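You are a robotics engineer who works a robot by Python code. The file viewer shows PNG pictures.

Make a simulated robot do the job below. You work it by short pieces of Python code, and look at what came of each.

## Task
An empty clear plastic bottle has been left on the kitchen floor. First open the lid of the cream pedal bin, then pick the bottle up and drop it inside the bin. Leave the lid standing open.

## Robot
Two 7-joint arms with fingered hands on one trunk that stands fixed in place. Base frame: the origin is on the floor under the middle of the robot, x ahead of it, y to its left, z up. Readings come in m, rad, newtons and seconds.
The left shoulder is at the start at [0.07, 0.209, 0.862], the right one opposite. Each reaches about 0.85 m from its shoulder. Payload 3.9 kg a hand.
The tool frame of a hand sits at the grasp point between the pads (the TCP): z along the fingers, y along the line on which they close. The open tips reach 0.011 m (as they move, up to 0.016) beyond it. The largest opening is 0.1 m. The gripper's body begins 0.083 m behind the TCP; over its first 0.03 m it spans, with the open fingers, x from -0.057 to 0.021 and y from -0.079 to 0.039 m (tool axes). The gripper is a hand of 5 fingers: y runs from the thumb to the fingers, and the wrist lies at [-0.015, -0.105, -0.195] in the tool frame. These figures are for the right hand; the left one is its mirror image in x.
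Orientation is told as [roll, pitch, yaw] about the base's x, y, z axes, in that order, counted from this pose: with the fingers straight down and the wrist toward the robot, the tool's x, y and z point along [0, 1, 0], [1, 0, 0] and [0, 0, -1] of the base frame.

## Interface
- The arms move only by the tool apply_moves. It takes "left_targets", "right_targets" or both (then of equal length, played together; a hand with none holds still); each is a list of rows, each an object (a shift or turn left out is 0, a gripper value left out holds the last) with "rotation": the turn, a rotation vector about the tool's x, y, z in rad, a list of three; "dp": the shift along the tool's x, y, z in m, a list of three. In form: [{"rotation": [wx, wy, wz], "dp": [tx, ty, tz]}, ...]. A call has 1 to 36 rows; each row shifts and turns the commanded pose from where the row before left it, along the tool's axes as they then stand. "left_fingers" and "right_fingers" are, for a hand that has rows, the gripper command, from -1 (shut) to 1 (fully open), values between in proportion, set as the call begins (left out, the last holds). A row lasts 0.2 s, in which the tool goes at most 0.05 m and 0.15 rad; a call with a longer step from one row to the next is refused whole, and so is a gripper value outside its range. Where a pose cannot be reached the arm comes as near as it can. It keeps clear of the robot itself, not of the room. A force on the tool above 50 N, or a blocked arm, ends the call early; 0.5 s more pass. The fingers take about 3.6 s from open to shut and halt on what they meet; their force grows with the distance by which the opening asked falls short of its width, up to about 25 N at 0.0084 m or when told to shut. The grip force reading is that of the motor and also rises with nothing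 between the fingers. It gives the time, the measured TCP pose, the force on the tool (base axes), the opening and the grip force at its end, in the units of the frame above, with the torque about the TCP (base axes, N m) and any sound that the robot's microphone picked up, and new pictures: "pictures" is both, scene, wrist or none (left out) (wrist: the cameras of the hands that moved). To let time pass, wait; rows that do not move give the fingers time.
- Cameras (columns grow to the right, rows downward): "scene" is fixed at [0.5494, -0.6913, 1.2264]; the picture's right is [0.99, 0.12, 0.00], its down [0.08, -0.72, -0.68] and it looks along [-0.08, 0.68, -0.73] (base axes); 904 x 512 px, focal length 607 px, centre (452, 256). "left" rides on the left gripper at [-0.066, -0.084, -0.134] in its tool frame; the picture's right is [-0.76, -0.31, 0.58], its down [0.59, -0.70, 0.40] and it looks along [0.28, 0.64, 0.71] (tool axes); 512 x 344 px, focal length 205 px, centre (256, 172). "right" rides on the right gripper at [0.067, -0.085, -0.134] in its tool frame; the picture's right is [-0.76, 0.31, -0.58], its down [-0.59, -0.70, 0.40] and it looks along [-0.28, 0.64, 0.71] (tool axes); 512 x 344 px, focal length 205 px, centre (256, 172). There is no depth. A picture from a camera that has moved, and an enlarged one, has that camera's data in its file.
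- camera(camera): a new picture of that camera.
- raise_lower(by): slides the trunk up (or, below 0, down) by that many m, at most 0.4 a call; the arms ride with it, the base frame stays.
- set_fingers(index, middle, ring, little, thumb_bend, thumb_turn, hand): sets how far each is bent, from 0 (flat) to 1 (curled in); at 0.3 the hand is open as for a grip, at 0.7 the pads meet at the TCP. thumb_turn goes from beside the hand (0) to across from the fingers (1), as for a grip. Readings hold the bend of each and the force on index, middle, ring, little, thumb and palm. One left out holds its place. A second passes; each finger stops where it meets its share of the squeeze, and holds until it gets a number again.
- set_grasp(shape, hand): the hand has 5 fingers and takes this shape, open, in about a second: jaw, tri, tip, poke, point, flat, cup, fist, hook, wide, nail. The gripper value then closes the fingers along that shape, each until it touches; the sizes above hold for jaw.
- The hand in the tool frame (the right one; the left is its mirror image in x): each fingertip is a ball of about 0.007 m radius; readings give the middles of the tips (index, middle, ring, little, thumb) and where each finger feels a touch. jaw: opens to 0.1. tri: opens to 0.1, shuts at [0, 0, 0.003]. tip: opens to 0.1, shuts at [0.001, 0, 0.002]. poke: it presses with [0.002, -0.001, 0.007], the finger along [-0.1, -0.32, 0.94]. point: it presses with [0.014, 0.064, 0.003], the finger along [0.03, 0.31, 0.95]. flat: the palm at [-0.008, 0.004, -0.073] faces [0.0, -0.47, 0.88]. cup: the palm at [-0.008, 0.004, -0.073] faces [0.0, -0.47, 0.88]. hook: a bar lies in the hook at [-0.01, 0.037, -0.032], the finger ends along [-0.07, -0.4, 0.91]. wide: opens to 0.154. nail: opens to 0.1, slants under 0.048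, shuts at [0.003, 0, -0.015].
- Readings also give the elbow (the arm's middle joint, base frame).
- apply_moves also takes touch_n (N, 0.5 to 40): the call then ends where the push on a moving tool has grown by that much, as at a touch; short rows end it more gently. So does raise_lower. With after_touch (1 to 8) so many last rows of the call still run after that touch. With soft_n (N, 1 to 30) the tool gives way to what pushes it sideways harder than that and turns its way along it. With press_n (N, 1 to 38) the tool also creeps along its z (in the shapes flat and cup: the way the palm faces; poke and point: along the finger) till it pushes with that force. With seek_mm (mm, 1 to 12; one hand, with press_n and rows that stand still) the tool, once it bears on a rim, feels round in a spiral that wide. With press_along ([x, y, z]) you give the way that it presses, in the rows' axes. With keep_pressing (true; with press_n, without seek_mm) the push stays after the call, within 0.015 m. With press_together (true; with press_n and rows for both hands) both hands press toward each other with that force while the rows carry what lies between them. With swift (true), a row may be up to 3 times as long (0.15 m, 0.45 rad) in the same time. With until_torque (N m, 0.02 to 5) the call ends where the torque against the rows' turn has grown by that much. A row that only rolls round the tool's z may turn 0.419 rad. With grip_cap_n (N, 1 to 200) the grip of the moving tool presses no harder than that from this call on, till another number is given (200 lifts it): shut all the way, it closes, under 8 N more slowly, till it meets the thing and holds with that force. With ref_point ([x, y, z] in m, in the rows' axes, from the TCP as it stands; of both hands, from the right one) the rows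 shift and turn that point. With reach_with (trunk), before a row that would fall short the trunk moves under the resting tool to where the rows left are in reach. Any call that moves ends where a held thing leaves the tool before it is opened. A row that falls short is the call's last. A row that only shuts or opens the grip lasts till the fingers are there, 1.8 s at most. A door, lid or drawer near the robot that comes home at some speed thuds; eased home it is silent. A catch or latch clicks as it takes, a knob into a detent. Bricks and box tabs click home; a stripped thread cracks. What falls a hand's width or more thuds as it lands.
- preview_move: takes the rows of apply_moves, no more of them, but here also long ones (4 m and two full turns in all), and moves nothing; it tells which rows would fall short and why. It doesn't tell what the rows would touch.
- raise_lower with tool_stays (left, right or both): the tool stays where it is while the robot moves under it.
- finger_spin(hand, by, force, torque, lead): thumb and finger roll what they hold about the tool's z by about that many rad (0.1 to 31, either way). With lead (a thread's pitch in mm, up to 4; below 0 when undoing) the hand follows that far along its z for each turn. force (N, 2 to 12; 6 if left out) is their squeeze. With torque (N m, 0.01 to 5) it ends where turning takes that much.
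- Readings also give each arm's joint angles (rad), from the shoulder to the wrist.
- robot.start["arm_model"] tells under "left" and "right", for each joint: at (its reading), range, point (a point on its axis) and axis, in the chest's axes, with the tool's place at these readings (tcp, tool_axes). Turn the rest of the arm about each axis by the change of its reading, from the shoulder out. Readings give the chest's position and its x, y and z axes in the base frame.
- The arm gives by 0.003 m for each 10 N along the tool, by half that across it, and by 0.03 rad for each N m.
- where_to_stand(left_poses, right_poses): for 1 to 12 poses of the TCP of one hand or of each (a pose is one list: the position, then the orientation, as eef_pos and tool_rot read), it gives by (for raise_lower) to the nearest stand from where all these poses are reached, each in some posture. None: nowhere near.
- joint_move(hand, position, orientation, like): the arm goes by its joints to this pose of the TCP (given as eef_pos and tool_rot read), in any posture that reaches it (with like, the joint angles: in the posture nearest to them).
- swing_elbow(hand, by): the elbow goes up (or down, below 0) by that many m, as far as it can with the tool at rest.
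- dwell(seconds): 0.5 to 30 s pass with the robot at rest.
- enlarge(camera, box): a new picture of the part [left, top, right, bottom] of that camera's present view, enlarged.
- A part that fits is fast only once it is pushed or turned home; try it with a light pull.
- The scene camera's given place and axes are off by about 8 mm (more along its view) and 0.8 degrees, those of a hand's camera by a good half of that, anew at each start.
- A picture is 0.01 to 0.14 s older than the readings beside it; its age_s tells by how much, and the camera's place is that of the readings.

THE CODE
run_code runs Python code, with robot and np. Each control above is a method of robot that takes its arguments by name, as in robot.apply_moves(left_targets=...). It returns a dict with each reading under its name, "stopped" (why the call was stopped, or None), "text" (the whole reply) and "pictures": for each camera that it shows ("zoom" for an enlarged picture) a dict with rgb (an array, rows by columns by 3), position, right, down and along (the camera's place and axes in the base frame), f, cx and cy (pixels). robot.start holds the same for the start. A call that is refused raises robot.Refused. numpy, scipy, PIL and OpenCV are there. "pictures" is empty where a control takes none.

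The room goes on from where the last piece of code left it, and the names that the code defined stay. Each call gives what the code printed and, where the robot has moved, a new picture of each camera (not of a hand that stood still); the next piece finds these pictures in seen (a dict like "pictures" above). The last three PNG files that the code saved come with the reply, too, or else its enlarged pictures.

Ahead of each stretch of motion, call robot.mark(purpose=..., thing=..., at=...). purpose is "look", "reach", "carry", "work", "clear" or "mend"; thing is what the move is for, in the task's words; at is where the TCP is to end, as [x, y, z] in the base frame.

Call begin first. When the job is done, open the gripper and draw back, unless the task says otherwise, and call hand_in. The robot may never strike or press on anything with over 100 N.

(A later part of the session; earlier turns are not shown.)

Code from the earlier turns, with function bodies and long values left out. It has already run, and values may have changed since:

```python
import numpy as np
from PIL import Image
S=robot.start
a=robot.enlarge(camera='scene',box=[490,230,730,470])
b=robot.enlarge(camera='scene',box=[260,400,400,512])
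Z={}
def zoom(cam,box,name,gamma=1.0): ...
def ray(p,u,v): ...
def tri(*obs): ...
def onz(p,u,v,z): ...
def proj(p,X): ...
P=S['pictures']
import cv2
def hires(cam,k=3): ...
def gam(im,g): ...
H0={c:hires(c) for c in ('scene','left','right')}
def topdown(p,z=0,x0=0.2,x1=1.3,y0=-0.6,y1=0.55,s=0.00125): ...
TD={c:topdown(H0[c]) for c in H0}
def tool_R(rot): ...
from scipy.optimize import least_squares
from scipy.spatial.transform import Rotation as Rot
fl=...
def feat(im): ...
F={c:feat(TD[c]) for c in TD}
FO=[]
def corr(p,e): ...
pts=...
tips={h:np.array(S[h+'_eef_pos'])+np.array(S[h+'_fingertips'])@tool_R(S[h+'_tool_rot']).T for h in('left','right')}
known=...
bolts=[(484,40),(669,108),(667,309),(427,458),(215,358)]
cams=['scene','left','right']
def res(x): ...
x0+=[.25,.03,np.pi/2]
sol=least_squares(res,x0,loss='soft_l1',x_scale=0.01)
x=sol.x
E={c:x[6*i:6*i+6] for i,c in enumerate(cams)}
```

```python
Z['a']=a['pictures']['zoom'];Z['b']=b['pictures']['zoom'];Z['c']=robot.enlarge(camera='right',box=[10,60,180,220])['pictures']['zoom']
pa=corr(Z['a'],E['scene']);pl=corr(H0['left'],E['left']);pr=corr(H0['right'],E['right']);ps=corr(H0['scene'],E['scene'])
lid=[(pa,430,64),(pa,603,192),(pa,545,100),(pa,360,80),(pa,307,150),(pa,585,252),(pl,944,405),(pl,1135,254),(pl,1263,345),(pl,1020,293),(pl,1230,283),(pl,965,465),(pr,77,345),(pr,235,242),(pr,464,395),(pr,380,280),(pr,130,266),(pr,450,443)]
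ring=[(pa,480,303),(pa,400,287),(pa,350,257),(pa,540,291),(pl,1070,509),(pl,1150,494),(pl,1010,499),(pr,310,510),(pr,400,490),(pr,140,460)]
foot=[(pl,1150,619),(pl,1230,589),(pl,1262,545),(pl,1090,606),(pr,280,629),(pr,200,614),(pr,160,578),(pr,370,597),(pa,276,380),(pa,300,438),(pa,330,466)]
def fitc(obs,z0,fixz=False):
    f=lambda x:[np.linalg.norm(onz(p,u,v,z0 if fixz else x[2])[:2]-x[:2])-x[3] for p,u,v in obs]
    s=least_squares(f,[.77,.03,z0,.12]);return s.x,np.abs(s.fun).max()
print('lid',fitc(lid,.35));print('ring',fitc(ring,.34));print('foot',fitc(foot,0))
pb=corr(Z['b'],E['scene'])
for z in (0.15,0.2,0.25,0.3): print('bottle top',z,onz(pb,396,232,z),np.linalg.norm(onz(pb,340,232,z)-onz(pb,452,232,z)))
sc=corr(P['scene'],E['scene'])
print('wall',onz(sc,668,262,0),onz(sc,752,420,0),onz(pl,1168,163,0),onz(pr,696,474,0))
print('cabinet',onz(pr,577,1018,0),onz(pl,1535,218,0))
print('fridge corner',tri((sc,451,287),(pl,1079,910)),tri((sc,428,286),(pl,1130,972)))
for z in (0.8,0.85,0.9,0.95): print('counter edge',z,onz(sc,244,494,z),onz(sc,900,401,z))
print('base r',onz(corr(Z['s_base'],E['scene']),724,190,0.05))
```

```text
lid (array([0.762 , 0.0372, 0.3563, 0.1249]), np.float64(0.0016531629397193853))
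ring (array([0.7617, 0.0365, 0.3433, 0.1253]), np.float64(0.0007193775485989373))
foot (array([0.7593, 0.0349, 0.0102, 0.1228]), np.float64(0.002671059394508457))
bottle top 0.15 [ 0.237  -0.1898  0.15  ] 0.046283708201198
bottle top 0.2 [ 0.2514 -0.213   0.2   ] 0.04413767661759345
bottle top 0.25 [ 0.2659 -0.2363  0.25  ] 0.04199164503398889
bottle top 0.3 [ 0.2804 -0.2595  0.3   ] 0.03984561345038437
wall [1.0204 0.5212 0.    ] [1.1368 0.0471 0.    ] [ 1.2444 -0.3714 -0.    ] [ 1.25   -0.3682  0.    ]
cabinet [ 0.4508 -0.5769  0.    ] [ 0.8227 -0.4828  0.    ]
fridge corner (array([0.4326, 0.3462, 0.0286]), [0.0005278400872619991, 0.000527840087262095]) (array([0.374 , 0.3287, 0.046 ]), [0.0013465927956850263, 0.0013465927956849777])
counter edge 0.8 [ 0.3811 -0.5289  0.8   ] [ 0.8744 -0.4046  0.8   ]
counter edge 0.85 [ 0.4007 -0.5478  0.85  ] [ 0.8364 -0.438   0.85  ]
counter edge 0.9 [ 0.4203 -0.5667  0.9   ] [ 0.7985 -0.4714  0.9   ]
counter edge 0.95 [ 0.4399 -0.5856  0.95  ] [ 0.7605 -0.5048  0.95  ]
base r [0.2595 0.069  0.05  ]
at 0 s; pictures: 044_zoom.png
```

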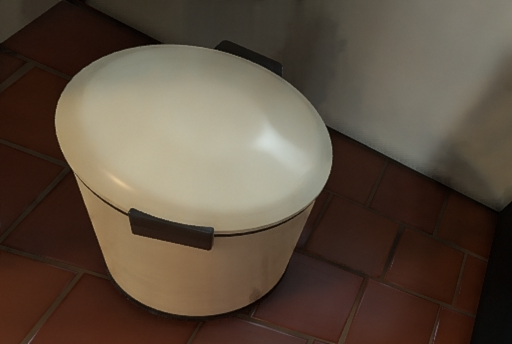

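```python
plh=corr(Z['s_lh'],E['scene'])
RL=tool_R(S['left_tool_rot']);pL=np.array(S['left_eef_pos'])
def totool(X): return (X-pL)@RL
for n,uv,uv2 in (('MCP',(555,175),(560,385)),('PIP',(595,333),(677,416)),('DIP',(621,402),(708,460)),('tip',(635,442),(722,469)),('thumb IP',(217,361),(820,790)),('thumb MCP',(268,245),(680,722))):
    X,r=tri((plh,*uv),(pl,*uv2));print(n,totool(X),r)
AM=S['arm_model']
def fk(h,q,zc):
    m=AM[h];R=np.eye(3);t=np.zeros(3);J=[]
    for i in range(7):
        p=np.array(m['point'][i]);ax=np.array(m['axis'][i]);ax=ax/np.linalg.norm(ax)
        J.append(R@p+t+[0,0,zc])
        Ri=Rot.from_rotvec(ax*(q[i]-m['at'][i])).as_matrix()
        t=t+R@(p-Ri@p);R=R@Ri
    return R@np.array(m['tcp'])+t+[0,0,zc],R@np.array(m['tool_axes']).T,np.array(J)
def ik(h,p,R,zc,q0,w=0.003):
    rg=np.array(AM[h]['range']);q0=np.clip(q0,rg[:,0]+1e-3,rg[:,1]-1e-3)
    def f(q):
        a,b,_=fk(h,q,zc);return np.r_[a-p,0.3*Rot.from_matrix(b@R.T).as_rotvec(),w*(q-q0)]
    s=least_squares(f,q0,bounds=(rg[:,0],rg[:,1]));return s.x,np.linalg.norm(s.fun[:6])
print(fk('left',S['left_joint angles'],0.8609))
Image.fromarray(gam(H0['scene']['rgb'][0:1000,0:1800],0.8)).resize((1440,800)).save('arm.png')
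```

```text
MCP [-0.0105  0.029  -0.076 ] [0.0005601908604094203, 0.0005601908604094983]
PIP [-0.0167  0.0427 -0.0374] [0.0007824823633812723, 0.000782482363381112]
DIP [-0.0077  0.0506 -0.012 ] [0.00020685825117380593, 0.00020685825117378064]
tip [-0.0061  0.0556  0.0001] [0.0003489565660669415, 0.00034895656606693414]
thumb IP [-0.0093 -0.059  -0.0199] [0.00038159769011992877, 0.00038159769011985]
thumb MCP [-0.003  -0.0458 -0.0507] [0.00034202085641822953, 0.0003420208564180384]
(array([0.5104, 0.2341, 0.7149]), array([[-0.002 ,  1.    ,  0.0016],
       [ 1.    ,  0.002 , -0.0012],
       [-0.0012,  0.0016, -1.    ]]), array([[0.07  , 0.1395, 0.8609],
       [0.07  , 0.2087, 0.8609],
       [0.0864, 0.2189, 0.9452],
       [0.1535, 0.2454, 1.1358],
       [0.2485, 0.2495, 1.0771],
       [0.4048, 0.2491, 0.9097],
       [0.438 , 0.2491, 0.8657]]))
at 0 s; pictures: arm.png
```

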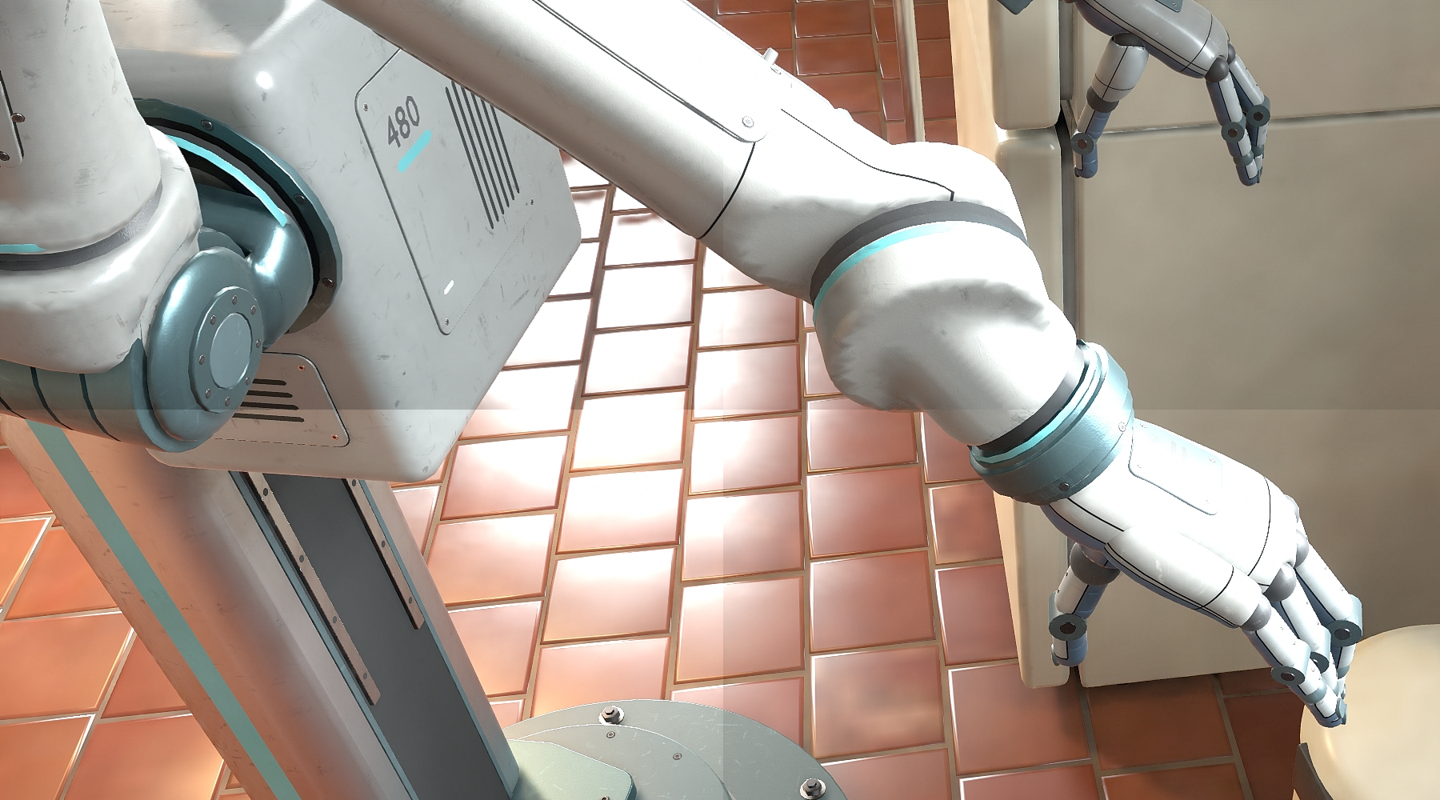

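```python
zoom('scene',[330,0,480,110],'s_fr',0.9)
C=np.array([0.762,0.037,0]);ang=np.radians(23)
U=np.array([np.cos(ang),np.sin(ang),0]);V=np.array([-np.sin(ang),np.cos(ang),0]);K=np.array([0,0,1.])
def to_rot(R): return Rot.from_matrix(R@np.array([[0,1,0],[1,0,0],[0,0,-1.]]).T).as_euler('xyz')
tipL=np.array([-0.006,0.0555,0.0])
for yaw in (-2,-4,-6):
    R=tool_R([-np.pi/2,0,np.radians(yaw)]);p=C+0.137*U+0.008*V+0.333*K-R@tipL
    w=p+R@[0.015,-0.105,-0.195]
    print(yaw,p,w,np.linalg.norm(w-[0.07,0.209,0.38]))
    print(robot.where_to_stand(left_poses=[list(p)+list(to_rot(R))]))
r=robot.preview_move(left_targets=[dict(dp=[-0.1,0.1,0],rotation=[0,-0.7,0])])
print(r)
```

```text
-2 [0.8295 0.0998 0.327 ] [0.7314 0.2984 0.312 ] 0.6708534107231761
{'stopped': None, 'text': 'by: None', 'by': None, 'pictures': {}}
-4 [0.8296 0.1018 0.327 ] [0.7385 0.3036 0.312 ] 0.6785552654472916
{'stopped': None, 'text': 'by: None', 'by': None, 'pictures': {}}
-6 [0.8298 0.1037 0.327 ] [0.7457 0.3086 0.312 ] 0.6864232183631941
{'stopped': None, 'text': 'by: None', 'by': None, 'pictures': {}}
{'stopped': None, 'text': 'every row is in reach\nleft fingertips at the last pose, as now bent (base frame): [[0.665, 0.129, 0.719], [0.667, 0.14, 0.705], [0.668, 0.155, 0.697], [0.664, 0.18, 0.703], [0.552, 0.132, 0.713]]', 'every row is in reach': '', 'left fingertips at the last pose, as now bent (base frame)': [[0.665, 0.129, 0.719], [0.667, 0.14, 0.705], [0.668, 0.155, 0.697], [0.664, 0.18, 0.703], [0.552, 0.132, 0.713]], 'pictures': {}}
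at 0 s; pictures: scene, s_fr.png
```

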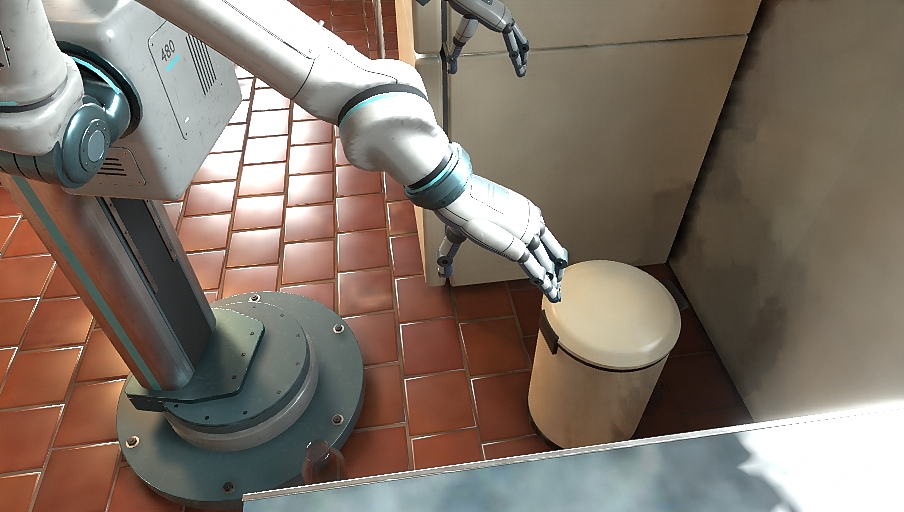

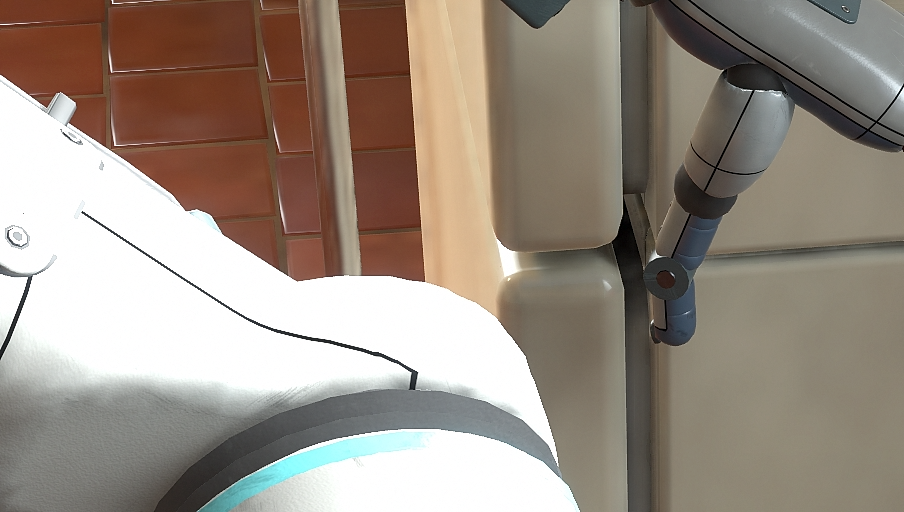

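```python
def fing(mcp,L,bend,xt):
    a=np.radians(np.interp(bend,[0,.3,.7],[59,19,-16]));return np.array([xt,mcp[1]+L*np.sin(a),mcp[2]+L*np.cos(a)])
def hand_model(b=(.3,.24,.2,.2),thumb=(-0.044,0.035,-0.045),side=1):
    M=[(-.009,.029,-.076),(.011,.031,-.075),(.03,.027,-.078),(.048,.019,-.085)];L=[.080,.084,.083,.072];xt=[-.006,.011,.029,.045]
    caps=[('wrist',(.015,-.105,-.195),(.015,-.105,-.195),.052),('flange',(.015,-.09,-.175),(.015,-.065,-.142),.036),('cam',(-.066,-.084,-.134),(-.04,-.095,-.16),.025),
          ('thenar',(0,-.027,-.097),tuple(.5*(np.array(thumb)+[0,-.027,-.097])),.016),('thumb',(0,-.027,-.097),thumb,.01)]
    for i,n in enumerate(('index','middle','ring','little')):
        caps+=[('palm',(.003+.008*i,-.05,-.125),M[i],.014),(n,M[i],tuple(fing(M[i],L[i],b[i],xt[i])),.008)]
    Pp=[];Rr=[];Nn=[]
    for n,a_,b_,r in caps:
        for t in np.linspace(0,1,9): Pp.append(np.array(a_)*(1-t)+np.array(b_)*t);Rr.append(r);Nn.append(n)
    return np.array(Pp)*[side,1,1],np.array(Rr),np.array(Nn)
HU,HZ=-0.120,0.350
def sd_cyl(r,z,R,z0,z1):
    a=r-R;b=np.maximum(z0-z,z-z1);return np.minimum(np.maximum(a,b),0)+np.hypot(np.maximum(a,0),np.maximum(b,0))
def lidframe(X,th):
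    u=(X-C)@U-HU;v=(X-C)@V;z=X[...,2]-HZ
    return u*np.cos(th)+z*np.sin(th)+HU,v,-u*np.sin(th)+z*np.cos(th)+HZ
def fromlid(u,v,z,th):
    u-=HU;z-=HZ;return C+U*(HU+u*np.cos(th)-z*np.sin(th))+V*v+K*(HZ+u*np.sin(th)+z*np.cos(th))
def sd_bin(X): return sd_cyl(np.linalg.norm((X-C)[...,:2],axis=-1),X[...,2],.125,0,.347)
def sd_lid(X,th):
    u,v,z=lidframe(X,th);r=np.hypot(u,v);return np.minimum(sd_cyl(r,z,.125,.347,.366),sd_cyl(r,z,.09,.347,.385))
fa=np.radians(15.2);FU=np.array([np.cos(fa),np.sin(fa),0]);FV=np.array([-np.sin(fa),np.cos(fa),0])
def sd_fr(X):
    d=X-[.372,.327,0];a=-d@FU;b=-d@FV;return np.minimum(np.maximum(a,b),0)+np.hypot(np.maximum(a,0),np.maximum(b,0))
def clear(p,R,hm,th=0):
    X=p+hm[0]@R.T;d=np.minimum(sd_bin(X),sd_lid(X,th))-hm[1]
    o={str(n):round(float(d[hm[2]==n].min()),3) for n in dict.fromkeys(hm[2])};o['fridge']=round(float((sd_fr(X)-hm[1]).min()),3);return o
hm=hand_model()
for roll,pitch in ((-90,0),(-80,0),(-80,-10),(-70,-15)):
  for yaw in (8,11,14):
    R=tool_R(np.radians([roll,pitch,yaw]));p=C+0.137*U+0.018*V+0.333*K-R@tipL
    w=p+R@[0.015,-0.105,-0.195];fd=R@[0,.326,.946]
    print(roll,pitch,yaw,w,round(np.linalg.norm((w-[0.07,0.209,0.38])[:2]),3),'fd',fd@U.round(2),fd[2].round(2),robot.where_to_stand(left_poses=[list(p)+list(to_rot(R))])['by'],clear(p,R,hm))
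```

```text
-90 0 8 [0.695  0.2779 0.312 ] 0.629 fd 0.07047129917908372 -0.0 None {'wrist': 0.073, 'flange': 0.034, 'cam': 0.043, 'thenar': 0.004, 'thumb': 0.009, 'palm': 0.024, 'index': 0.005, 'middle': 0.017, 'ring': 0.021, 'little': 0.018, 'fridge': 0.08}
-90 0 11 [0.6863 0.2679 0.312 ] 0.619 fd 0.12257243232673064 -0.0 None {'wrist': 0.066, 'flange': 0.027, 'cam': 0.037, 'thenar': 0.0, 'thumb': 0.005, 'palm': 0.019, 'index': 0.005, 'middle': 0.016, 'ring': 0.019, 'little': 0.016, 'fridge': 0.087}
-90 0 14 [0.6782 0.2575 0.312 ] 0.61 fd 0.1743376029572753 -0.0 None {'wrist': 0.059, 'flange': 0.021, 'cam': 0.03, 'thenar': -0.004, 'thumb': 0.001, 'palm': 0.015, 'index': 0.005, 'middle': 0.015, 'ring': 0.018, 'little': 0.015, 'fridge': 0.095}
-80 0 8 [0.6949 0.2785 0.3462] 0.629 fd 0.0741816160989968 -0.16 None {'wrist': 0.074, 'flange': 0.035, 'cam': 0.045, 'thenar': 0.001, 'thumb': 0.005, 'palm': 0.023, 'index': 0.005, 'middle': 0.018, 'ring': 0.024, 'little': 0.022, 'fridge': 0.079}
-80 0 11 [0.6862 0.2686 0.3462] 0.619 fd 0.1255515810397402 -0.16 None {'wrist': 0.067, 'flange': 0.029, 'cam': 0.04, 'thenar': -0.003, 'thumb': 0.002, 'palm': 0.018, 'index': 0.005, 'middle': 0.017, 'ring': 0.022, 'little': 0.021, 'fridge': 0.087}
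-80 0 14 [0.678  0.2581 0.3462] 0.61 fd 0.17657741782383712 -0.16 None {'wrist': 0.06, 'flange': 0.022, 'cam': 0.036, 'thenar': -0.007, 'thumb': -0.002, 'palm': 0.014, 'index': 0.005, 'middle': 0.016, 'ring': 0.021, 'little': 0.019, 'fridge': 0.095}
-80 -10 8 [0.6951 0.2786 0.3181] 0.629 fd 0.09693692951120217 -0.11 None {'wrist': 0.074, 'flange': 0.036, 'cam': 0.031, 'thenar': -0.001, 'thumb': 0.0, 'palm': 0.021, 'index': 0.005, 'middle': 0.02, 'ring': 0.028, 'little': 0.029, 'fridge': 0.079}
-80 -10 11 [0.6863 0.2686 0.3181] 0.619 fd 0.14859420779732643 -0.11 None {'wrist': 0.067, 'flange': 0.029, 'cam': 0.025, 'thenar': -0.005, 'thumb': -0.003, 'palm': 0.017, 'index': 0.005, 'middle': 0.019, 'ring': 0.027, 'little': 0.028, 'fridge': 0.087}
-80 -10 14 [0.6781 0.2582 0.3181] 0.61 fd 0.19984419968853495 -0.11 None {'wrist': 0.06, 'flange': 0.022, 'cam': 0.019, 'thenar': -0.01, 'thumb': -0.006, 'palm': 0.013, 'index': 0.004, 'middle': 0.018, 'ring': 0.025, 'little': 0.026, 'fridge': 0.095}
-70 -15 8 [0.689  0.2724 0.3368] 0.622 fd 0.15531421328651354 -0.23 None {'wrist': 0.069, 'flange': 0.033, 'cam': 0.022, 'thenar': -0.008, 'thumb': -0.007, 'palm': 0.016, 'index': 0.005, 'middle': 0.021, 'ring': 0.031, 'little': 0.035, 'fridge': 0.084}
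-70 -15 11 [0.6806 0.2621 0.3368] 0.613 fd 0.2053981686375791 -0.23 None {'wrist': 0.062, 'flange': 0.026, 'cam': 0.017, 'thenar': -0.013, 'thumb': -0.009, 'palm': 0.012, 'index': 0.004, 'middle': 0.02, 'ring': 0.029, 'little': 0.033, 'fridge': 0.092}
-70 -15 14 [0.6728 0.2514 0.3368] 0.604 fd 0.25491914188546066 -0.23 None {'wrist': 0.055, 'flange': 0.019, 'cam': 0.012, 'thenar': -0.017, 'thumb': -0.013, 'palm': 0.007, 'index': 0.003, 'middle': 0.018, 'ring': 0.027, 'little': 0.031, 'fridge': 0.1}
at 0 s; pictures: scene
```

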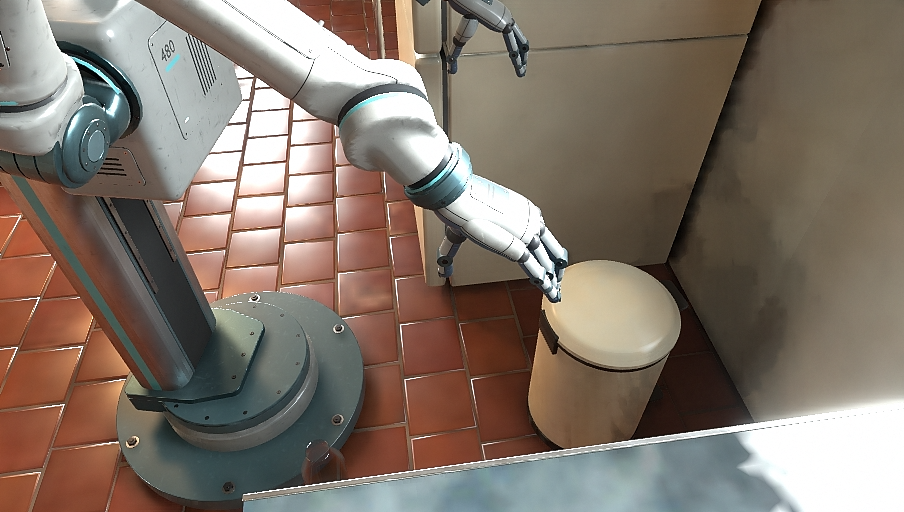

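```python
q0=np.array(S['left_joint angles'])
for yaw in (11,):
  for back in (0,0.01,0.02,0.03,0.04,0.06,0.1):
    R=tool_R(np.radians([-90,0,yaw]));p=C+0.137*U+0.018*V+0.333*K-R@tipL-[back,0,0]
    w=p+R@[0.015,-0.105,-0.195]
    print(back,round(np.linalg.norm((w-[0.07,0.209,0.38])[:2]),3),robot.where_to_stand(left_poses=[list(p)+list(to_rot(R))])['text'],ik('left',p,R,0.37,np.array([1.7,0.1,0,0.5,1.4,0.7,0])))
def rows_to(p0,R0,poses):
    rows=[]
    for p,R in poses:
        rows.append(dict(dp=(R0.T@(p-p0)).tolist(),rotation=Rot.from_matrix(R0.T@R).as_rotvec().tolist()));p0,R0=p,R
    return rows
for back in (-0.02,0,0.01,0.02,0.04):
    R=tool_R(np.radians([-90,0,11]));p=C+0.137*U+0.018*V+0.333*K-R@tipL-[back,0,-0.49]
    print(back,robot.preview_move(left_targets=rows_to(pL,RL,[(p,R)]))['text'])
```

```text
0 0.619 by: None (array([ 1.6979,  0.2265,  0.5217,  0.4723,  1.54  , -0.8788, -0.1815]), np.float64(8.609797937961593e-05))
0.01 0.609 by: None (array([ 1.7623,  0.3021,  0.5976,  0.645 ,  1.5088, -0.8277, -0.3019]), np.float64(6.70667848246102e-05))
0.02 0.599 by: None (array([ 1.8031,  0.3633,  0.6462,  0.7692,  1.4919, -0.7869, -0.3907]), np.float64(7.239935160250003e-05))
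0.03 0.589 by: -0.5 (array([ 1.8334,  0.4174,  0.6828,  0.8716,  1.4819, -0.7513, -0.4657]), np.float64(8.078174165216389e-05))
0.04 0.579 by: -0.5 (array([ 1.8576,  0.4672,  0.712 ,  0.9609,  1.4767, -0.7191, -0.5327]), np.float64(8.986971801127956e-05))
0.06 0.559 by: -0.5 (array([ 1.895 ,  0.5574,  0.7561,  1.1152,  1.4771, -0.6624, -0.6528]), np.float64(0.00010913869562101997))
0.1 0.52 by: -0.5 (array([ 1.952 ,  0.7121,  0.802 ,  1.368 ,  1.5179, -0.5751, -0.8662]), np.float64(0.00015335246967406444))
-0.02 left hand would fall short: row 1 (row 1: the arm is stretched; short by 0.018 m and 0.07 rad; no clear posture reaches the last pose from here; it does with the tool turned by [0.0, 0.0, 0.524] rad about the base axes; with reach_with the robot looks for a place from which the rows are in reach)
left fingertips at the last pose, as now bent (base frame): [[0.901, 0.107, 0.822], [0.904, 0.103, 0.805], [0.904, 0.107, 0.788], [0.896, 0.127, 0.773], [0.791, 0.082, 0.816]]
0 every row is in reach
left fingertips at the last pose, as now bent (base frame): [[0.881, 0.107, 0.822], [0.884, 0.103, 0.805], [0.884, 0.107, 0.788], [0.876, 0.127, 0.773], [0.771, 0.082, 0.816]]
0.01 every row is in reach
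left fingertips at the last pose, as now bent (base frame): [[0.871, 0.107, 0.822], [0.874, 0.103, 0.805], [0.874, 0.107, 0.788], [0.866, 0.127, 0.773], [0.761, 0.082, 0.816]]
0.02 every row is in reach
left fingertips at the last pose, as now bent (base frame): [[0.861, 0.107, 0.822], [0.864, 0.103, 0.805], [0.864, 0.107, 0.788], [0.856, 0.127, 0.773], [0.751, 0.082, 0.816]]
0.04 every row is in reach
left fingertips at the last pose, as now bent (base frame): [[0.841, 0.107, 0.822], [0.844, 0.103, 0.805], [0.844, 0.107, 0.788], [0.836, 0.127, 0.773], [0.731, 0.082, 0.816]]
at 0 s; pictures: scene
```

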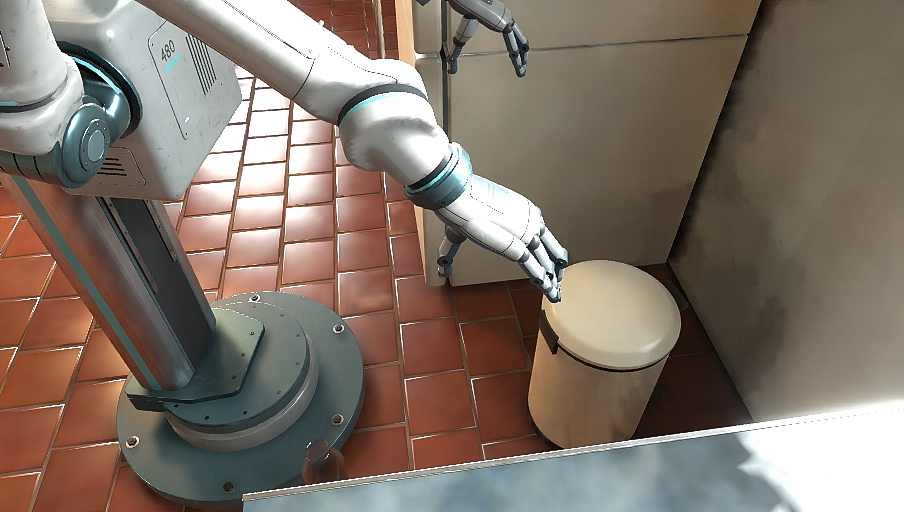

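```python
o,d=ray(plh,332,103);print('CMC',[totool(o+d*(y-o[1])/d[1]) for y in (0.23,0.235,0.24)],totool(tri((plh,332,108),(pl,522,548))[0]))
WL=np.array([0.015,-0.105,-0.195]);SH=np.array([0.07,0.2087,0.36])
def pose_wrap(tip_t,T,reach,wz,spin):
    L=np.linalg.norm(tip_t-WL);dz=T[2]-wz;Lh=np.sqrt(L*L-dz*dz);rh=np.sqrt(reach**2-(wz-SH[2])**2)
    D=np.linalg.norm((T-SH)[:2]);hd=np.arctan2(T[1]-SH[1],T[0]-SH[0])-np.arccos((D*D+Lh*Lh-rh*rh)/(2*D*Lh))
    e1=np.array([Lh*np.cos(hd),Lh*np.sin(hd),dz])/L;e2=-K+e1*e1[2];e2/=np.linalg.norm(e2)
    t1=(tip_t-WL)/L;t2=np.array([1.,0,0])-t1*t1[0];t2/=np.linalg.norm(t2)
    R=Rot.from_rotvec(e1*spin).as_matrix()@np.array([e1,e2,np.cross(e1,e2)]).T@np.array([t1,t2,np.cross(t1,t2)])
    return T-R@tip_t,R
for bi in (0.1,0.2,0.3):
  hm=hand_model((bi,max(bi-.1,0),max(bi-.15,0),max(bi-.15,0)));tt=fing((-.009,.029,-.076),.08,bi,-.006)
  for spin in (-45,-30,-15,0,30):
    p,R=pose_wrap(tt,C+0.137*U+0.02*V+0.335*K,0.622,0.335,np.radians(spin));fd=R@(tt-[-.009,.029,-.076])/.08
    print(bi,spin,np.degrees(to_rot(R)).round(0),(fd@U).round(2),fd[2].round(2),clear(p,R,hm))
```

```text
CMC [array([-0.0043, -0.0294, -0.0904]), array([ 0.0007, -0.0298, -0.0881]), array([ 0.0057, -0.0302, -0.0858])] [-0.012  -0.0291 -0.0914]
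0.1 -45 [-124.   31.  -11.] 0.32 -0.06 {'wrist': 0.08, 'flange': 0.035, 'cam': 0.087, 'thenar': 0.006, 'thumb': 0.012, 'palm': -0.022, 'index': 0.003, 'middle': -0.003, 'ring': -0.015, 'little': -0.025, 'fridge': 0.073}
0.1 -30 [-110.   23.   -5.] 0.34 -0.09 {'wrist': 0.08, 'flange': 0.035, 'cam': 0.077, 'thenar': -0.001, 'thumb': 0.004, 'palm': -0.013, 'index': 0.003, 'middle': 0.001, 'ring': -0.007, 'little': -0.014, 'fridge': 0.073}
0.1 -15 [-98.  13.  -1.] 0.36 -0.11 {'wrist': 0.08, 'flange': 0.035, 'cam': 0.065, 'thenar': -0.008, 'thumb': -0.005, 'palm': -0.003, 'index': 0.002, 'middle': 0.005, 'ring': 0.001, 'little': -0.001, 'fridge': 0.073}
0.1 0 [-87.   3.   1.] 0.39 -0.12 {'wrist': 0.08, 'flange': 0.035, 'cam': 0.052, 'thenar': -0.014, 'thumb': -0.012, 'palm': 0.002, 'index': 0.001, 'middle': 0.008, 'ring': 0.009, 'little': 0.011, 'fridge': 0.073}
0.1 30 [-64. -17.  -2.] 0.45 -0.12 {'wrist': 0.08, 'flange': 0.038, 'cam': 0.025, 'thenar': -0.019, 'thumb': -0.018, 'palm': -0.003, 'index': -0.002, 'middle': 0.013, 'ring': 0.023, 'little': 0.033, 'fridge': 0.073}
0.2 -45 [-122.   34.   -7.] 0.22 0.05 {'wrist': 0.077, 'flange': 0.034, 'cam': 0.084, 'thenar': 0.012, 'thumb': 0.018, 'palm': -0.016, 'index': 0.005, 'middle': 0.002, 'ring': -0.008, 'little': -0.019, 'fridge': 0.076}
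0.2 -30 [-109.   24.   -0.] 0.21 -0.01 {'wrist': 0.077, 'flange': 0.034, 'cam': 0.074, 'thenar': 0.006, 'thumb': 0.012, 'palm': -0.005, 'index': 0.005, 'middle': 0.008, 'ring': 0.002, 'little': -0.006, 'fridge': 0.076}
0.2 -15 [-97.  14.   3.] 0.22 -0.06 {'wrist': 0.077, 'flange': 0.035, 'cam': 0.063, 'thenar': 0.0, 'thumb': 0.005, 'palm': 0.006, 'index': 0.005, 'middle': 0.013, 'ring': 0.011, 'little': 0.008, 'fridge': 0.076}
0.2 0 [-87.   3.   5.] 0.24 -0.12 {'wrist': 0.077, 'flange': 0.035, 'cam': 0.05, 'thenar': -0.005, 'thumb': -0.003, 'palm': 0.013, 'index': 0.005, 'middle': 0.017, 'ring': 0.02, 'little': 0.021, 'fridge': 0.076}
0.2 30 [-65. -18.   2.] 0.32 -0.2 {'wrist': 0.077, 'flange': 0.038, 'cam': 0.023, 'thenar': -0.015, 'thumb': -0.015, 'palm': 0.007, 'index': 0.003, 'middle': 0.021, 'ring': 0.032, 'little': 0.041, 'fridge': 0.076}
0.3 -45 [-120.   36.   -2.] 0.12 0.17 {'wrist': 0.071, 'flange': 0.03, 'cam': 0.079, 'thenar': 0.015, 'thumb': 0.021, 'palm': -0.012, 'index': 0.005, 'middle': 0.005, 'ring': -0.005, 'little': -0.018, 'fridge': 0.083}
0.3 -30 [-107.   26.    5.] 0.09 0.07 {'wrist': 0.071, 'flange': 0.03, 'cam': 0.069, 'thenar': 0.012, 'thumb': 0.018, 'palm': 0.001, 'index': 0.005, 'middle': 0.012, 'ring': 0.006, 'little': -0.004, 'fridge': 0.083}
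0.3 -15 [-96.  15.   9.] 0.09 -0.02 {'wrist': 0.071, 'flange': 0.031, 'cam': 0.058, 'thenar': 0.008, 'thumb': 0.014, 'palm': 0.014, 'index': 0.005, 'middle': 0.018, 'ring': 0.017, 'little': 0.011, 'fridge': 0.083}
0.3 0 [-86.   3.  10.] 0.1 -0.12 {'wrist': 0.071, 'flange': 0.032, 'cam': 0.046, 'thenar': 0.002, 'thumb': 0.007, 'palm': 0.022, 'index': 0.005, 'middle': 0.022, 'ring': 0.026, 'little': 0.024, 'fridge': 0.083}
0.3 30 [-67. -20.   7.] 0.2 -0.27 {'wrist': 0.071, 'flange': 0.034, 'cam': 0.018, 'thenar': -0.009, 'thumb': -0.008, 'palm': 0.015, 'index': 0.005, 'middle': 0.027, 'ring': 0.038, 'little': 0.045, 'fridge': 0.083}
at 0 s; pictures: none, as the robot has not moved
```

```python
pT,RT=pose_wrap(tipL,C+0.137*U+0.02*V+0.333*K,0.621,0.335,np.radians(-18))
robot.mark(purpose='reach',thing='lid of the cream pedal bin',at=pT.round(3).tolist())
r=robot.set_fingers(hand='left',index=0.3,middle=0.2,ring=0.15,little=0.15,thumb_bend=0.0,thumb_turn=0.0)
print(r['left_fingertips'])
r=robot.raise_lower(by=-0.4);print(r['stopped'])
if not r['stopped']:
    r=robot.raise_lower(by=-0.085)
print(r['text'])
```

```text
[[-0.0059, 0.0551, -0.0003], [0.0112, 0.0739, -0.0015], [0.0302, 0.0774, -0.0114], [0.0481, 0.064, -0.0283], [-0.0413, -0.0691, -0.0078]]
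None
time: 8.4
left_eef_pos: [0.51, 0.234, 0.2308]
left_tool_rot: [0.001, -0.001, -0.001]
left_ft_force: [0.3, 0.2, 0.1]
left_torque: [0.03, 0.02, 0.01]
left_finger_gap: 0.1432
left_grasp_force: 0.1
left_shape: fingers
left_bend: [0.3, 0.2, 0.15, 0.14, 0.11, 0.18]
left_finger forces: [0.0, 0.0, 0.0, 0.0, 0.0, 0.0]
left_fingertips: [[-0.0059, 0.0551, -0.0003], [0.0112, 0.0739, -0.0015], [0.0302, 0.0774, -0.0114], [0.0479, 0.0643, -0.0285], [-0.1042, -0.048, -0.0697]]
left_joint angles: [2.951, 0.12, -0.082, 2.194, -0.143, -0.122, 0.059]
left_elbow: [0.1517, 0.2425, 0.6508]
right_eef_pos: [0.553, -0.2546, 0.2658]
right_tool_rot: [-0.001, 0.0, 0.001]
right_ft_force: [0.2, -0.2, -0.5]
right_torque: [-0.02, 0.02, -0.01]
right_finger_gap: 0.1001
right_grasp_force: 0.2
right_shape: jaw
right_bend: [0.3, 0.3, 0.3, 0.3, 0.3, 0.98]
right_finger forces: [0.0, 0.0, 0.0, 0.0, 0.0, 0.0]
right_fingertips: [[0.0056, 0.0549, 0.0005], [-0.0114, 0.0568, 0.0039], [-0.0277, 0.0571, -0.0003], [-0.0431, 0.0532, -0.0208], [0.0008, -0.0585, 0.0033]]
right_joint angles: [2.906, 0.188, -0.079, 1.991, -0.15, -0.302, 0.099]
right_elbow: [0.1665, -0.2656, 0.6423]
trunk travel left (down, up): [-0.018, 0.822]
chest position: [-0.0001, -0.0001, 0.3767]
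chest axes: [[1.0, 0.0, -0.0001], [0.0, 1.0, 0.0], [0.0001, 0.0, 1.0]]
at 8 s; pictures: scene, right, left
```

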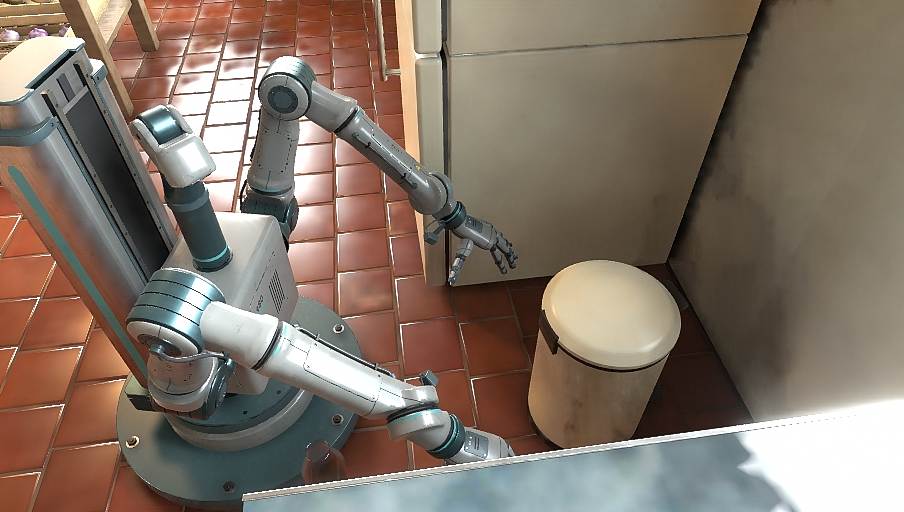

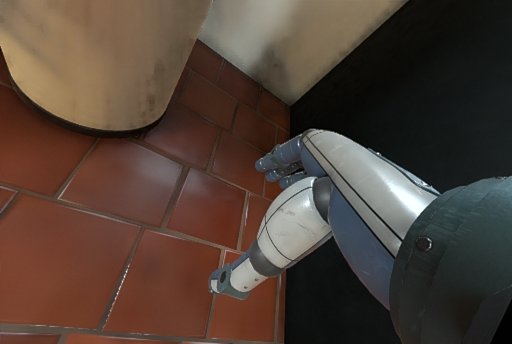

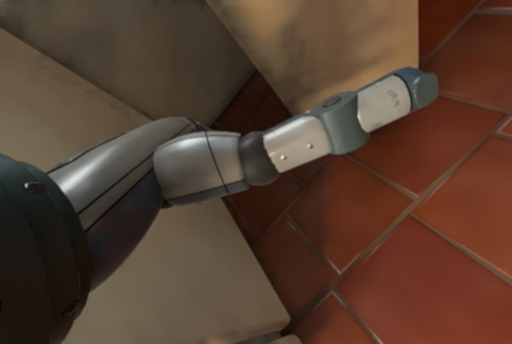

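```python
from scipy.spatial.transform import Slerp
from scipy.interpolate import CubicSpline,PchipInterpolator
st=r
def cur(h,r=None):
    r=r or st;return np.array(r[h+'_eef_pos']),tool_R(r[h+'_tool_rot'])
hm=hand_model((.3,.2,.15,.15),thumb=(-0.104,-0.048,-0.070))
SH[2]=0.3767
pT,RT=pose_wrap(tipL,C+0.137*U+0.02*V+0.333*K,0.621,0.335,np.radians(-18))
print(pT,np.degrees(to_rot(RT)),pT+RT@WL,clear(pT,RT,hm))
def arc_pose(th,frac=0.55):
    s=np.clip(th/np.radians(45),0,1);s=s*s*(3-2*s)
    T=fromlid(0.137,0.02,0.339,th)
    R=Rot.from_rotvec(-V*th*frac).as_matrix()@Rot.from_rotvec(-K*np.radians(5)*s).as_matrix()@RT
    return T-R@tipL,R
for frac in (0.55,0.8):
  for d in range(0,121,10):
    th=np.radians(d);p,R=arc_pose(th,frac);w=p+R@WL
    print(d,w,round(np.linalg.norm(w-SH),3),clear(p,R,hm,th))
```

```text
[0.8262 0.0999 0.3436] [-97.7833  17.0774   8.625 ] [0.6864 0.2721 0.335 ] {'wrist': 0.07, 'flange': 0.03, 'cam': 0.059, 'thenar': 0.012, 'thumb': 0.018, 'palm': 0.011, 'index': 0.005, 'middle': 0.016, 'ring': 0.014, 'little': 0.007, 'fridge': 0.083}
0 [0.6864 0.2721 0.341 ] 0.621 {'wrist': 0.07, 'flange': 0.03, 'cam': 0.063, 'thenar': 0.012, 'thumb': 0.018, 'palm': 0.011, 'index': 0.005, 'middle': 0.016, 'ring': 0.014, 'little': 0.007, 'fridge': 0.083}
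10 [0.6866 0.2735 0.375 ] 0.62 {'wrist': 0.071, 'flange': 0.032, 'cam': 0.069, 'thenar': 0.015, 'thumb': 0.021, 'palm': 0.014, 'index': 0.007, 'middle': 0.021, 'ring': 0.016, 'little': 0.011, 'fridge': 0.082}
20 [0.6831 0.275  0.4092] 0.617 {'wrist': 0.075, 'flange': 0.035, 'cam': 0.077, 'thenar': 0.019, 'thumb': 0.025, 'palm': 0.022, 'index': 0.007, 'middle': 0.029, 'ring': 0.038, 'little': 0.022, 'fridge': 0.08}
30 [0.6739 0.2743 0.4425] 0.611 {'wrist': 0.079, 'flange': 0.039, 'cam': 0.084, 'thenar': 0.022, 'thumb': 0.028, 'palm': 0.026, 'index': 0.007, 'middle': 0.028, 'ring': 0.039, 'little': 0.048, 'fridge': 0.078}
40 [0.6576 0.2695 0.4729] 0.599 {'wrist': 0.082, 'flange': 0.042, 'cam': 0.09, 'thenar': 0.025, 'thumb': 0.031, 'palm': 0.026, 'index': 0.007, 'middle': 0.028, 'ring': 0.037, 'little': 0.045, 'fridge': 0.078}
50 [0.6336 0.2596 0.4979] 0.579 {'wrist': 0.083, 'flange': 0.043, 'cam': 0.095, 'thenar': 0.026, 'thumb': 0.032, 'palm': 0.025, 'index': 0.007, 'middle': 0.027, 'ring': 0.035, 'little': 0.042, 'fridge': 0.082}
60 [0.6048 0.2474 0.5172] 0.554 {'wrist': 0.085, 'flange': 0.044, 'cam': 0.099, 'thenar': 0.028, 'thumb': 0.034, 'palm': 0.023, 'index': 0.007, 'middle': 0.026, 'ring': 0.032, 'little': 0.038, 'fridge': 0.086}
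70 [0.573  0.2339 0.5304] 0.527 {'wrist': 0.087, 'flange': 0.045, 'cam': 0.104, 'thenar': 0.029, 'thumb': 0.035, 'palm': 0.021, 'index': 0.007, 'middle': 0.025, 'ring': 0.03, 'little': 0.034, 'fridge': 0.091}
80 [0.539  0.2194 0.5369] 0.496 {'wrist': 0.089, 'flange': 0.047, 'cam': 0.108, 'thenar': 0.031, 'thumb': 0.037, 'palm': 0.019, 'index': 0.007, 'middle': 0.023, 'ring': 0.027, 'little': 0.03, 'fridge': 0.096}
90 [0.504  0.2046 0.5363] 0.462 {'wrist': 0.091, 'flange': 0.049, 'cam': 0.112, 'thenar': 0.033, 'thumb': 0.039, 'palm': 0.016, 'index': 0.007, 'middle': 0.022, 'ring': 0.024, 'little': 0.026, 'fridge': 0.101}
100 [0.4693 0.1899 0.5286] 0.428 {'wrist': 0.094, 'flange': 0.051, 'cam': 0.116, 'thenar': 0.035, 'thumb': 0.041, 'palm': 0.013, 'index': 0.007, 'middle': 0.021, 'ring': 0.021, 'little': 0.021, 'fridge': 0.106}
110 [0.436  0.1757 0.5139] 0.392 {'wrist': 0.097, 'flange': 0.054, 'cam': 0.119, 'thenar': 0.037, 'thumb': 0.043, 'palm': 0.01, 'index': 0.007, 'middle': 0.019, 'ring': 0.019, 'little': 0.017, 'fridge': 0.111}
120 [0.4052 0.1627 0.4924] 0.358 {'wrist': 0.1, 'flange': 0.057, 'cam': 0.123, 'thenar': 0.04, 'thumb': 0.046, 'palm': 0.007, 'index': 0.007, 'middle': 0.018, 'ring': 0.016, 'little': 0.013, 'fridge': 0.116}
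0 [0.6864 0.2721 0.341 ] 0.621 {'wrist': 0.07, 'flange': 0.03, 'cam': 0.063, 'thenar': 0.012, 'thumb': 0.018, 'palm': 0.011, 'index': 0.005, 'middle': 0.016, 'ring': 0.014, 'little': 0.007, 'fridge': 0.083}
10 [0.6871 0.2737 0.3701] 0.621 {'wrist': 0.071, 'flange': 0.032, 'cam': 0.066, 'thenar': 0.014, 'thumb': 0.02, 'palm': 0.016, 'index': 0.007, 'middle': 0.022, 'ring': 0.018, 'little': 0.013, 'fridge': 0.082}
20 [0.6849 0.2758 0.4001] 0.619 {'wrist': 0.075, 'flange': 0.035, 'cam': 0.071, 'thenar': 0.017, 'thumb': 0.023, 'palm': 0.024, 'index': 0.007, 'middle': 0.03, 'ring': 0.04, 'little': 0.025, 'fridge': 0.079}
30 [0.6779 0.276  0.4301] 0.614 {'wrist': 0.079, 'flange': 0.038, 'cam': 0.076, 'thenar': 0.021, 'thumb': 0.027, 'palm': 0.028, 'index': 0.007, 'middle': 0.03, 'ring': 0.042, 'little': 0.053, 'fridge': 0.077}
40 [0.6643 0.2723 0.4579] 0.603 {'wrist': 0.081, 'flange': 0.041, 'cam': 0.08, 'thenar': 0.023, 'thumb': 0.029, 'palm': 0.029, 'index': 0.007, 'middle': 0.03, 'ring': 0.042, 'little': 0.052, 'fridge': 0.077}
50 [0.6438 0.2639 0.4805] 0.586 {'wrist': 0.082, 'flange': 0.041, 'cam': 0.082, 'thenar': 0.024, 'thumb': 0.03, 'palm': 0.029, 'index': 0.007, 'middle': 0.03, 'ring': 0.041, 'little': 0.051, 'fridge': 0.08}
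60 [0.6193 0.2535 0.4981] 0.564 {'wrist': 0.082, 'flange': 0.042, 'cam': 0.084, 'thenar': 0.024, 'thumb': 0.03, 'palm': 0.028, 'index': 0.007, 'middle': 0.029, 'ring': 0.04, 'little': 0.05, 'fridge': 0.084}
70 [0.592  0.242  0.5104] 0.54 {'wrist': 0.082, 'flange': 0.042, 'cam': 0.086, 'thenar': 0.025, 'thumb': 0.031, 'palm': 0.028, 'index': 0.007, 'middle': 0.029, 'ring': 0.039, 'little': 0.048, 'fridge': 0.088}
80 [0.5631 0.2297 0.517 ] 0.513 {'wrist': 0.082, 'flange': 0.042, 'cam': 0.088, 'thenar': 0.025, 'thumb': 0.031, 'palm': 0.027, 'index': 0.007, 'middle': 0.028, 'ring': 0.039, 'little': 0.047, 'fridge': 0.092}
90 [0.5333 0.217  0.5176] 0.484 {'wrist': 0.083, 'flange': 0.042, 'cam': 0.09, 'thenar': 0.025, 'thumb': 0.031, 'palm': 0.027, 'index': 0.007, 'middle': 0.028, 'ring': 0.037, 'little': 0.045, 'fridge': 0.096}
100 [0.5038 0.2045 0.5121] 0.454 {'wrist': 0.083, 'flange': 0.042, 'cam': 0.092, 'thenar': 0.026, 'thumb': 0.032, 'palm': 0.026, 'index': 0.007, 'middle': 0.028, 'ring': 0.036, 'little': 0.044, 'fridge': 0.101}
110 [0.4756 0.1925 0.5007] 0.424 {'wrist': 0.083, 'flange': 0.043, 'cam': 0.094, 'thenar': 0.026, 'thumb': 0.032, 'palm': 0.026, 'index': 0.007, 'middle': 0.027, 'ring': 0.035, 'little': 0.042, 'fridge': 0.105}
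120 [0.4496 0.1815 0.4837] 0.395 {'wrist': 0.084, 'flange': 0.043, 'cam': 0.096, 'thenar': 0.027, 'thumb': 0.033, 'palm': 0.024, 'index': 0.007, 'middle': 0.027, 'ring': 0.034, 'little': 0.041, 'fridge': 0.109}
at 8 s; pictures: none, as the robot has not moved
```

```python
p0,R0=cur('left');w0=p0+R0@WL
pP,RP=pose_wrap(tipL,C+0.137*U+0.062*V+0.331*K,0.617,0.337,np.radians(-18));wP=pP+RP@WL
print(pP,np.degrees(to_rot(RP)),wP)
sl=Slerp([0,1],Rot.from_matrix([R0,RP]))
N=16;appr=[]
for i in range(1,N+1):
    t=i/N;s=np.sin(t*np.pi/2)*0.5+0.5*t
    R=sl(s).as_matrix();sw=1-(1-t)**1.7
    w=w0+(wP-w0)*np.array([sw,sw,s]);appr.append((w-R@WL,R))
    c_=clear(*appr[-1],hm);print(i,w,appr[-1][0]+R@tipL,round(np.linalg.norm(w-SH),3),min((v,k) for k,v in c_.items() if k!='fridge'),c_['fridge'])
rows=rows_to(p0,R0,appr)
print(max(np.linalg.norm(x['dp']) for x in rows),max(np.linalg.norm(x['rotation']) for x in rows))
print(robot.preview_move(left_targets=rows_to(p0,R0,appr+[(pT,RT)]+[arc_pose(np.radians(d),0.6) for d in range(0,111,10)]))['text'])
```

```text
[0.8097 0.1404 0.3422] [-97.0703  17.6732   6.764 ] [0.676  0.3176 0.337 ]
1 [0.433  0.256  0.4186] [0.5925 0.2132 0.2264] 0.368 (0.112, 'index') 0.032
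2 [0.4599 0.2629 0.4115] [0.6189 0.1988 0.2249] 0.395 (0.083, 'index') 0.033
3 [0.4855 0.2693 0.4045] [0.6446 0.1852 0.2261] 0.421 (0.056, 'index') 0.033
4 [0.5097 0.2755 0.3976] [0.6696 0.1728 0.2299] 0.445 (0.032, 'index') 0.034
5 [0.5326 0.2813 0.3909] [0.6937 0.1621 0.2358] 0.468 (0.01, 'index') 0.034
6 [0.554  0.2867 0.3844] [0.717  0.1533 0.2435] 0.49 (-0.008, 'index') 0.035
7 [0.574  0.2918 0.3782] [0.7392 0.1464 0.2524] 0.511 (-0.021, 'index') 0.035
8 [0.5925 0.2965 0.3722] [0.7602 0.1415 0.2621] 0.53 (-0.028, 'index') 0.035
9 [0.6095 0.3007 0.3665] [0.7798 0.1384 0.2723] 0.547 (-0.03, 'index') 0.036
10 [0.6248 0.3046 0.3611] [0.7979 0.1371 0.2825] 0.563 (-0.027, 'index') 0.036
11 [0.6385 0.3081 0.3561] [0.8144 0.1371 0.2924] 0.577 (-0.02, 'index') 0.036
12 [0.6503 0.3111 0.3515] [0.829  0.1383 0.3017] 0.59 (-0.012, 'index') 0.036
13 [0.6603 0.3136 0.3472] [0.8415 0.1404 0.3104] 0.6 (-0.003, 'index') 0.037
14 [0.6681 0.3156 0.3434] [0.8518 0.1428 0.3182] 0.608 (0.006, 'index') 0.037
15 [0.6736 0.317  0.34  ] [0.8595 0.1454 0.3251] 0.614 (0.013, 'index') 0.037
16 [0.676  0.3176 0.337 ] [0.8639 0.1476 0.331 ] 0.617 (0.017, 'index') 0.037
0.03177199377845198 0.13942598263800834
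every row is in reach
left fingertips at the last pose, as now bent (base frame): [[0.573, -0.021, 0.594], [0.598, -0.017, 0.596], [0.612, -0.003, 0.588], [0.612, 0.02, 0.57], [0.422, 0.025, 0.603]]
at 8 s; pictures: scene
```

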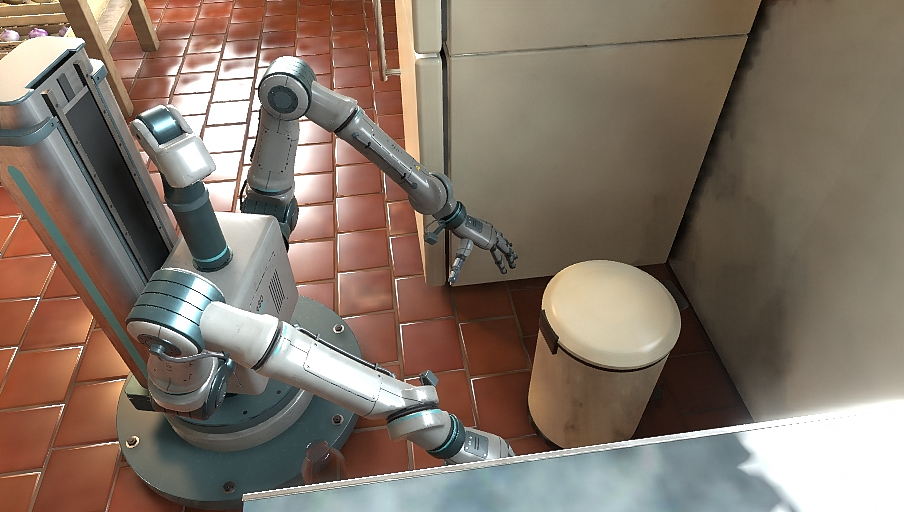

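```python
wT=pT+RT@WL
wP=wT+[-0.004,0.008,0];RP=Rot.from_rotvec(K*np.radians(6)).as_matrix()@RT
sl=Slerp([0,1],Rot.from_matrix([R0,RP]))
N=16;appr=[]
for i in range(1,N+1):
    t=i/N;s=np.sin(t*np.pi/2)*0.3+0.7*t;sw=1-(1-t)**1.5
    R=Rot.from_rotvec(K*np.radians(24)*np.sin(np.pi*t)).as_matrix()@sl(s).as_matrix()
    w=w0+(wP-w0)*np.array([sw,sw,s]);appr.append((w-R@WL,R))
    c_=clear(*appr[-1],hm);print(i,w,appr[-1][0]+R@tipL,round(np.linalg.norm(w-SH),3),min((v,k) for k,v in c_.items() if k!='fridge'),c_['fridge'])
rows=rows_to(p0,R0,appr)
print(max(np.linalg.norm(x['dp']) for x in rows),max(np.linalg.norm(x['rotation']) for x in rows))
print(robot.preview_move(left_targets=rows_to(p0,R0,appr+[(pT,RT)]+[arc_pose(np.radians(d),0.6) for d in range(0,111,10)]))['text'])
zoom('scene',[230,40,540,300],'s_arm',0.9)
```

```text
1 [0.4304 0.2518 0.4191] [0.5947 0.225  0.228 ] 0.365 (0.119, 'index') 0.036
2 [0.4552 0.2546 0.4125] [0.6255 0.2229 0.2275] 0.39 (0.098, 'index') 0.04
3 [0.4791 0.2572 0.4059] [0.6573 0.2217 0.2292] 0.413 (0.066, 'thumb') 0.043
4 [0.5021 0.2598 0.3994] [0.6893 0.2212 0.233 ] 0.436 (0.037, 'thumb') 0.047
5 [0.5241 0.2623 0.393 ] [0.7208 0.2212 0.2385] 0.458 (0.014, 'thumb') 0.05
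6 [0.5452 0.2647 0.3868] [0.751  0.2211 0.2455] 0.479 (0.002, 'thumb') 0.054
7 [0.5653 0.2669 0.3807] [0.7795 0.2202 0.2536] 0.499 (0.007, 'thumb') 0.057
8 [0.5842 0.269  0.3747] [0.8057 0.218  0.2626] 0.518 (0.016, 'thumb') 0.06
9 [0.602 0.271 0.369] [0.8292 0.2141 0.2721] 0.536 (0.025, 'thumb') 0.062
10 [0.6186 0.2729 0.3634] [0.8496 0.208  0.2818] 0.553 (0.032, 'thenar') 0.065
11 [0.6339 0.2746 0.3581] [0.8666 0.1998 0.2914] 0.568 (0.033, 'thenar') 0.067
12 [0.6477 0.2762 0.3529] [0.8801 0.1895 0.3008] 0.582 (0.035, 'thenar') 0.069
13 [0.6598 0.2775 0.3481] [0.8896 0.1777 0.3098] 0.595 (0.037, 'thenar') 0.071
14 [0.6701 0.2787 0.3435] [0.8951 0.1648 0.3182] 0.605 (0.036, 'thenar') 0.073
15 [0.678  0.2796 0.3391] [0.8963 0.1514 0.326 ] 0.613 (0.034, 'thenar') 0.074
16 [0.6824 0.2801 0.335 ] [0.8923 0.1381 0.333 ] 0.618 (0.031, 'thenar') 0.075
0.03417123126034225 0.16996847166491383
every row is in reach
left fingertips at the last pose, as now bent (base frame): [[0.573, -0.022, 0.595], [0.598, -0.017, 0.597], [0.612, -0.003, 0.589], [0.612, 0.02, 0.57], [0.422, 0.025, 0.603]]
at 8 s; pictures: scene, s_arm.png
```

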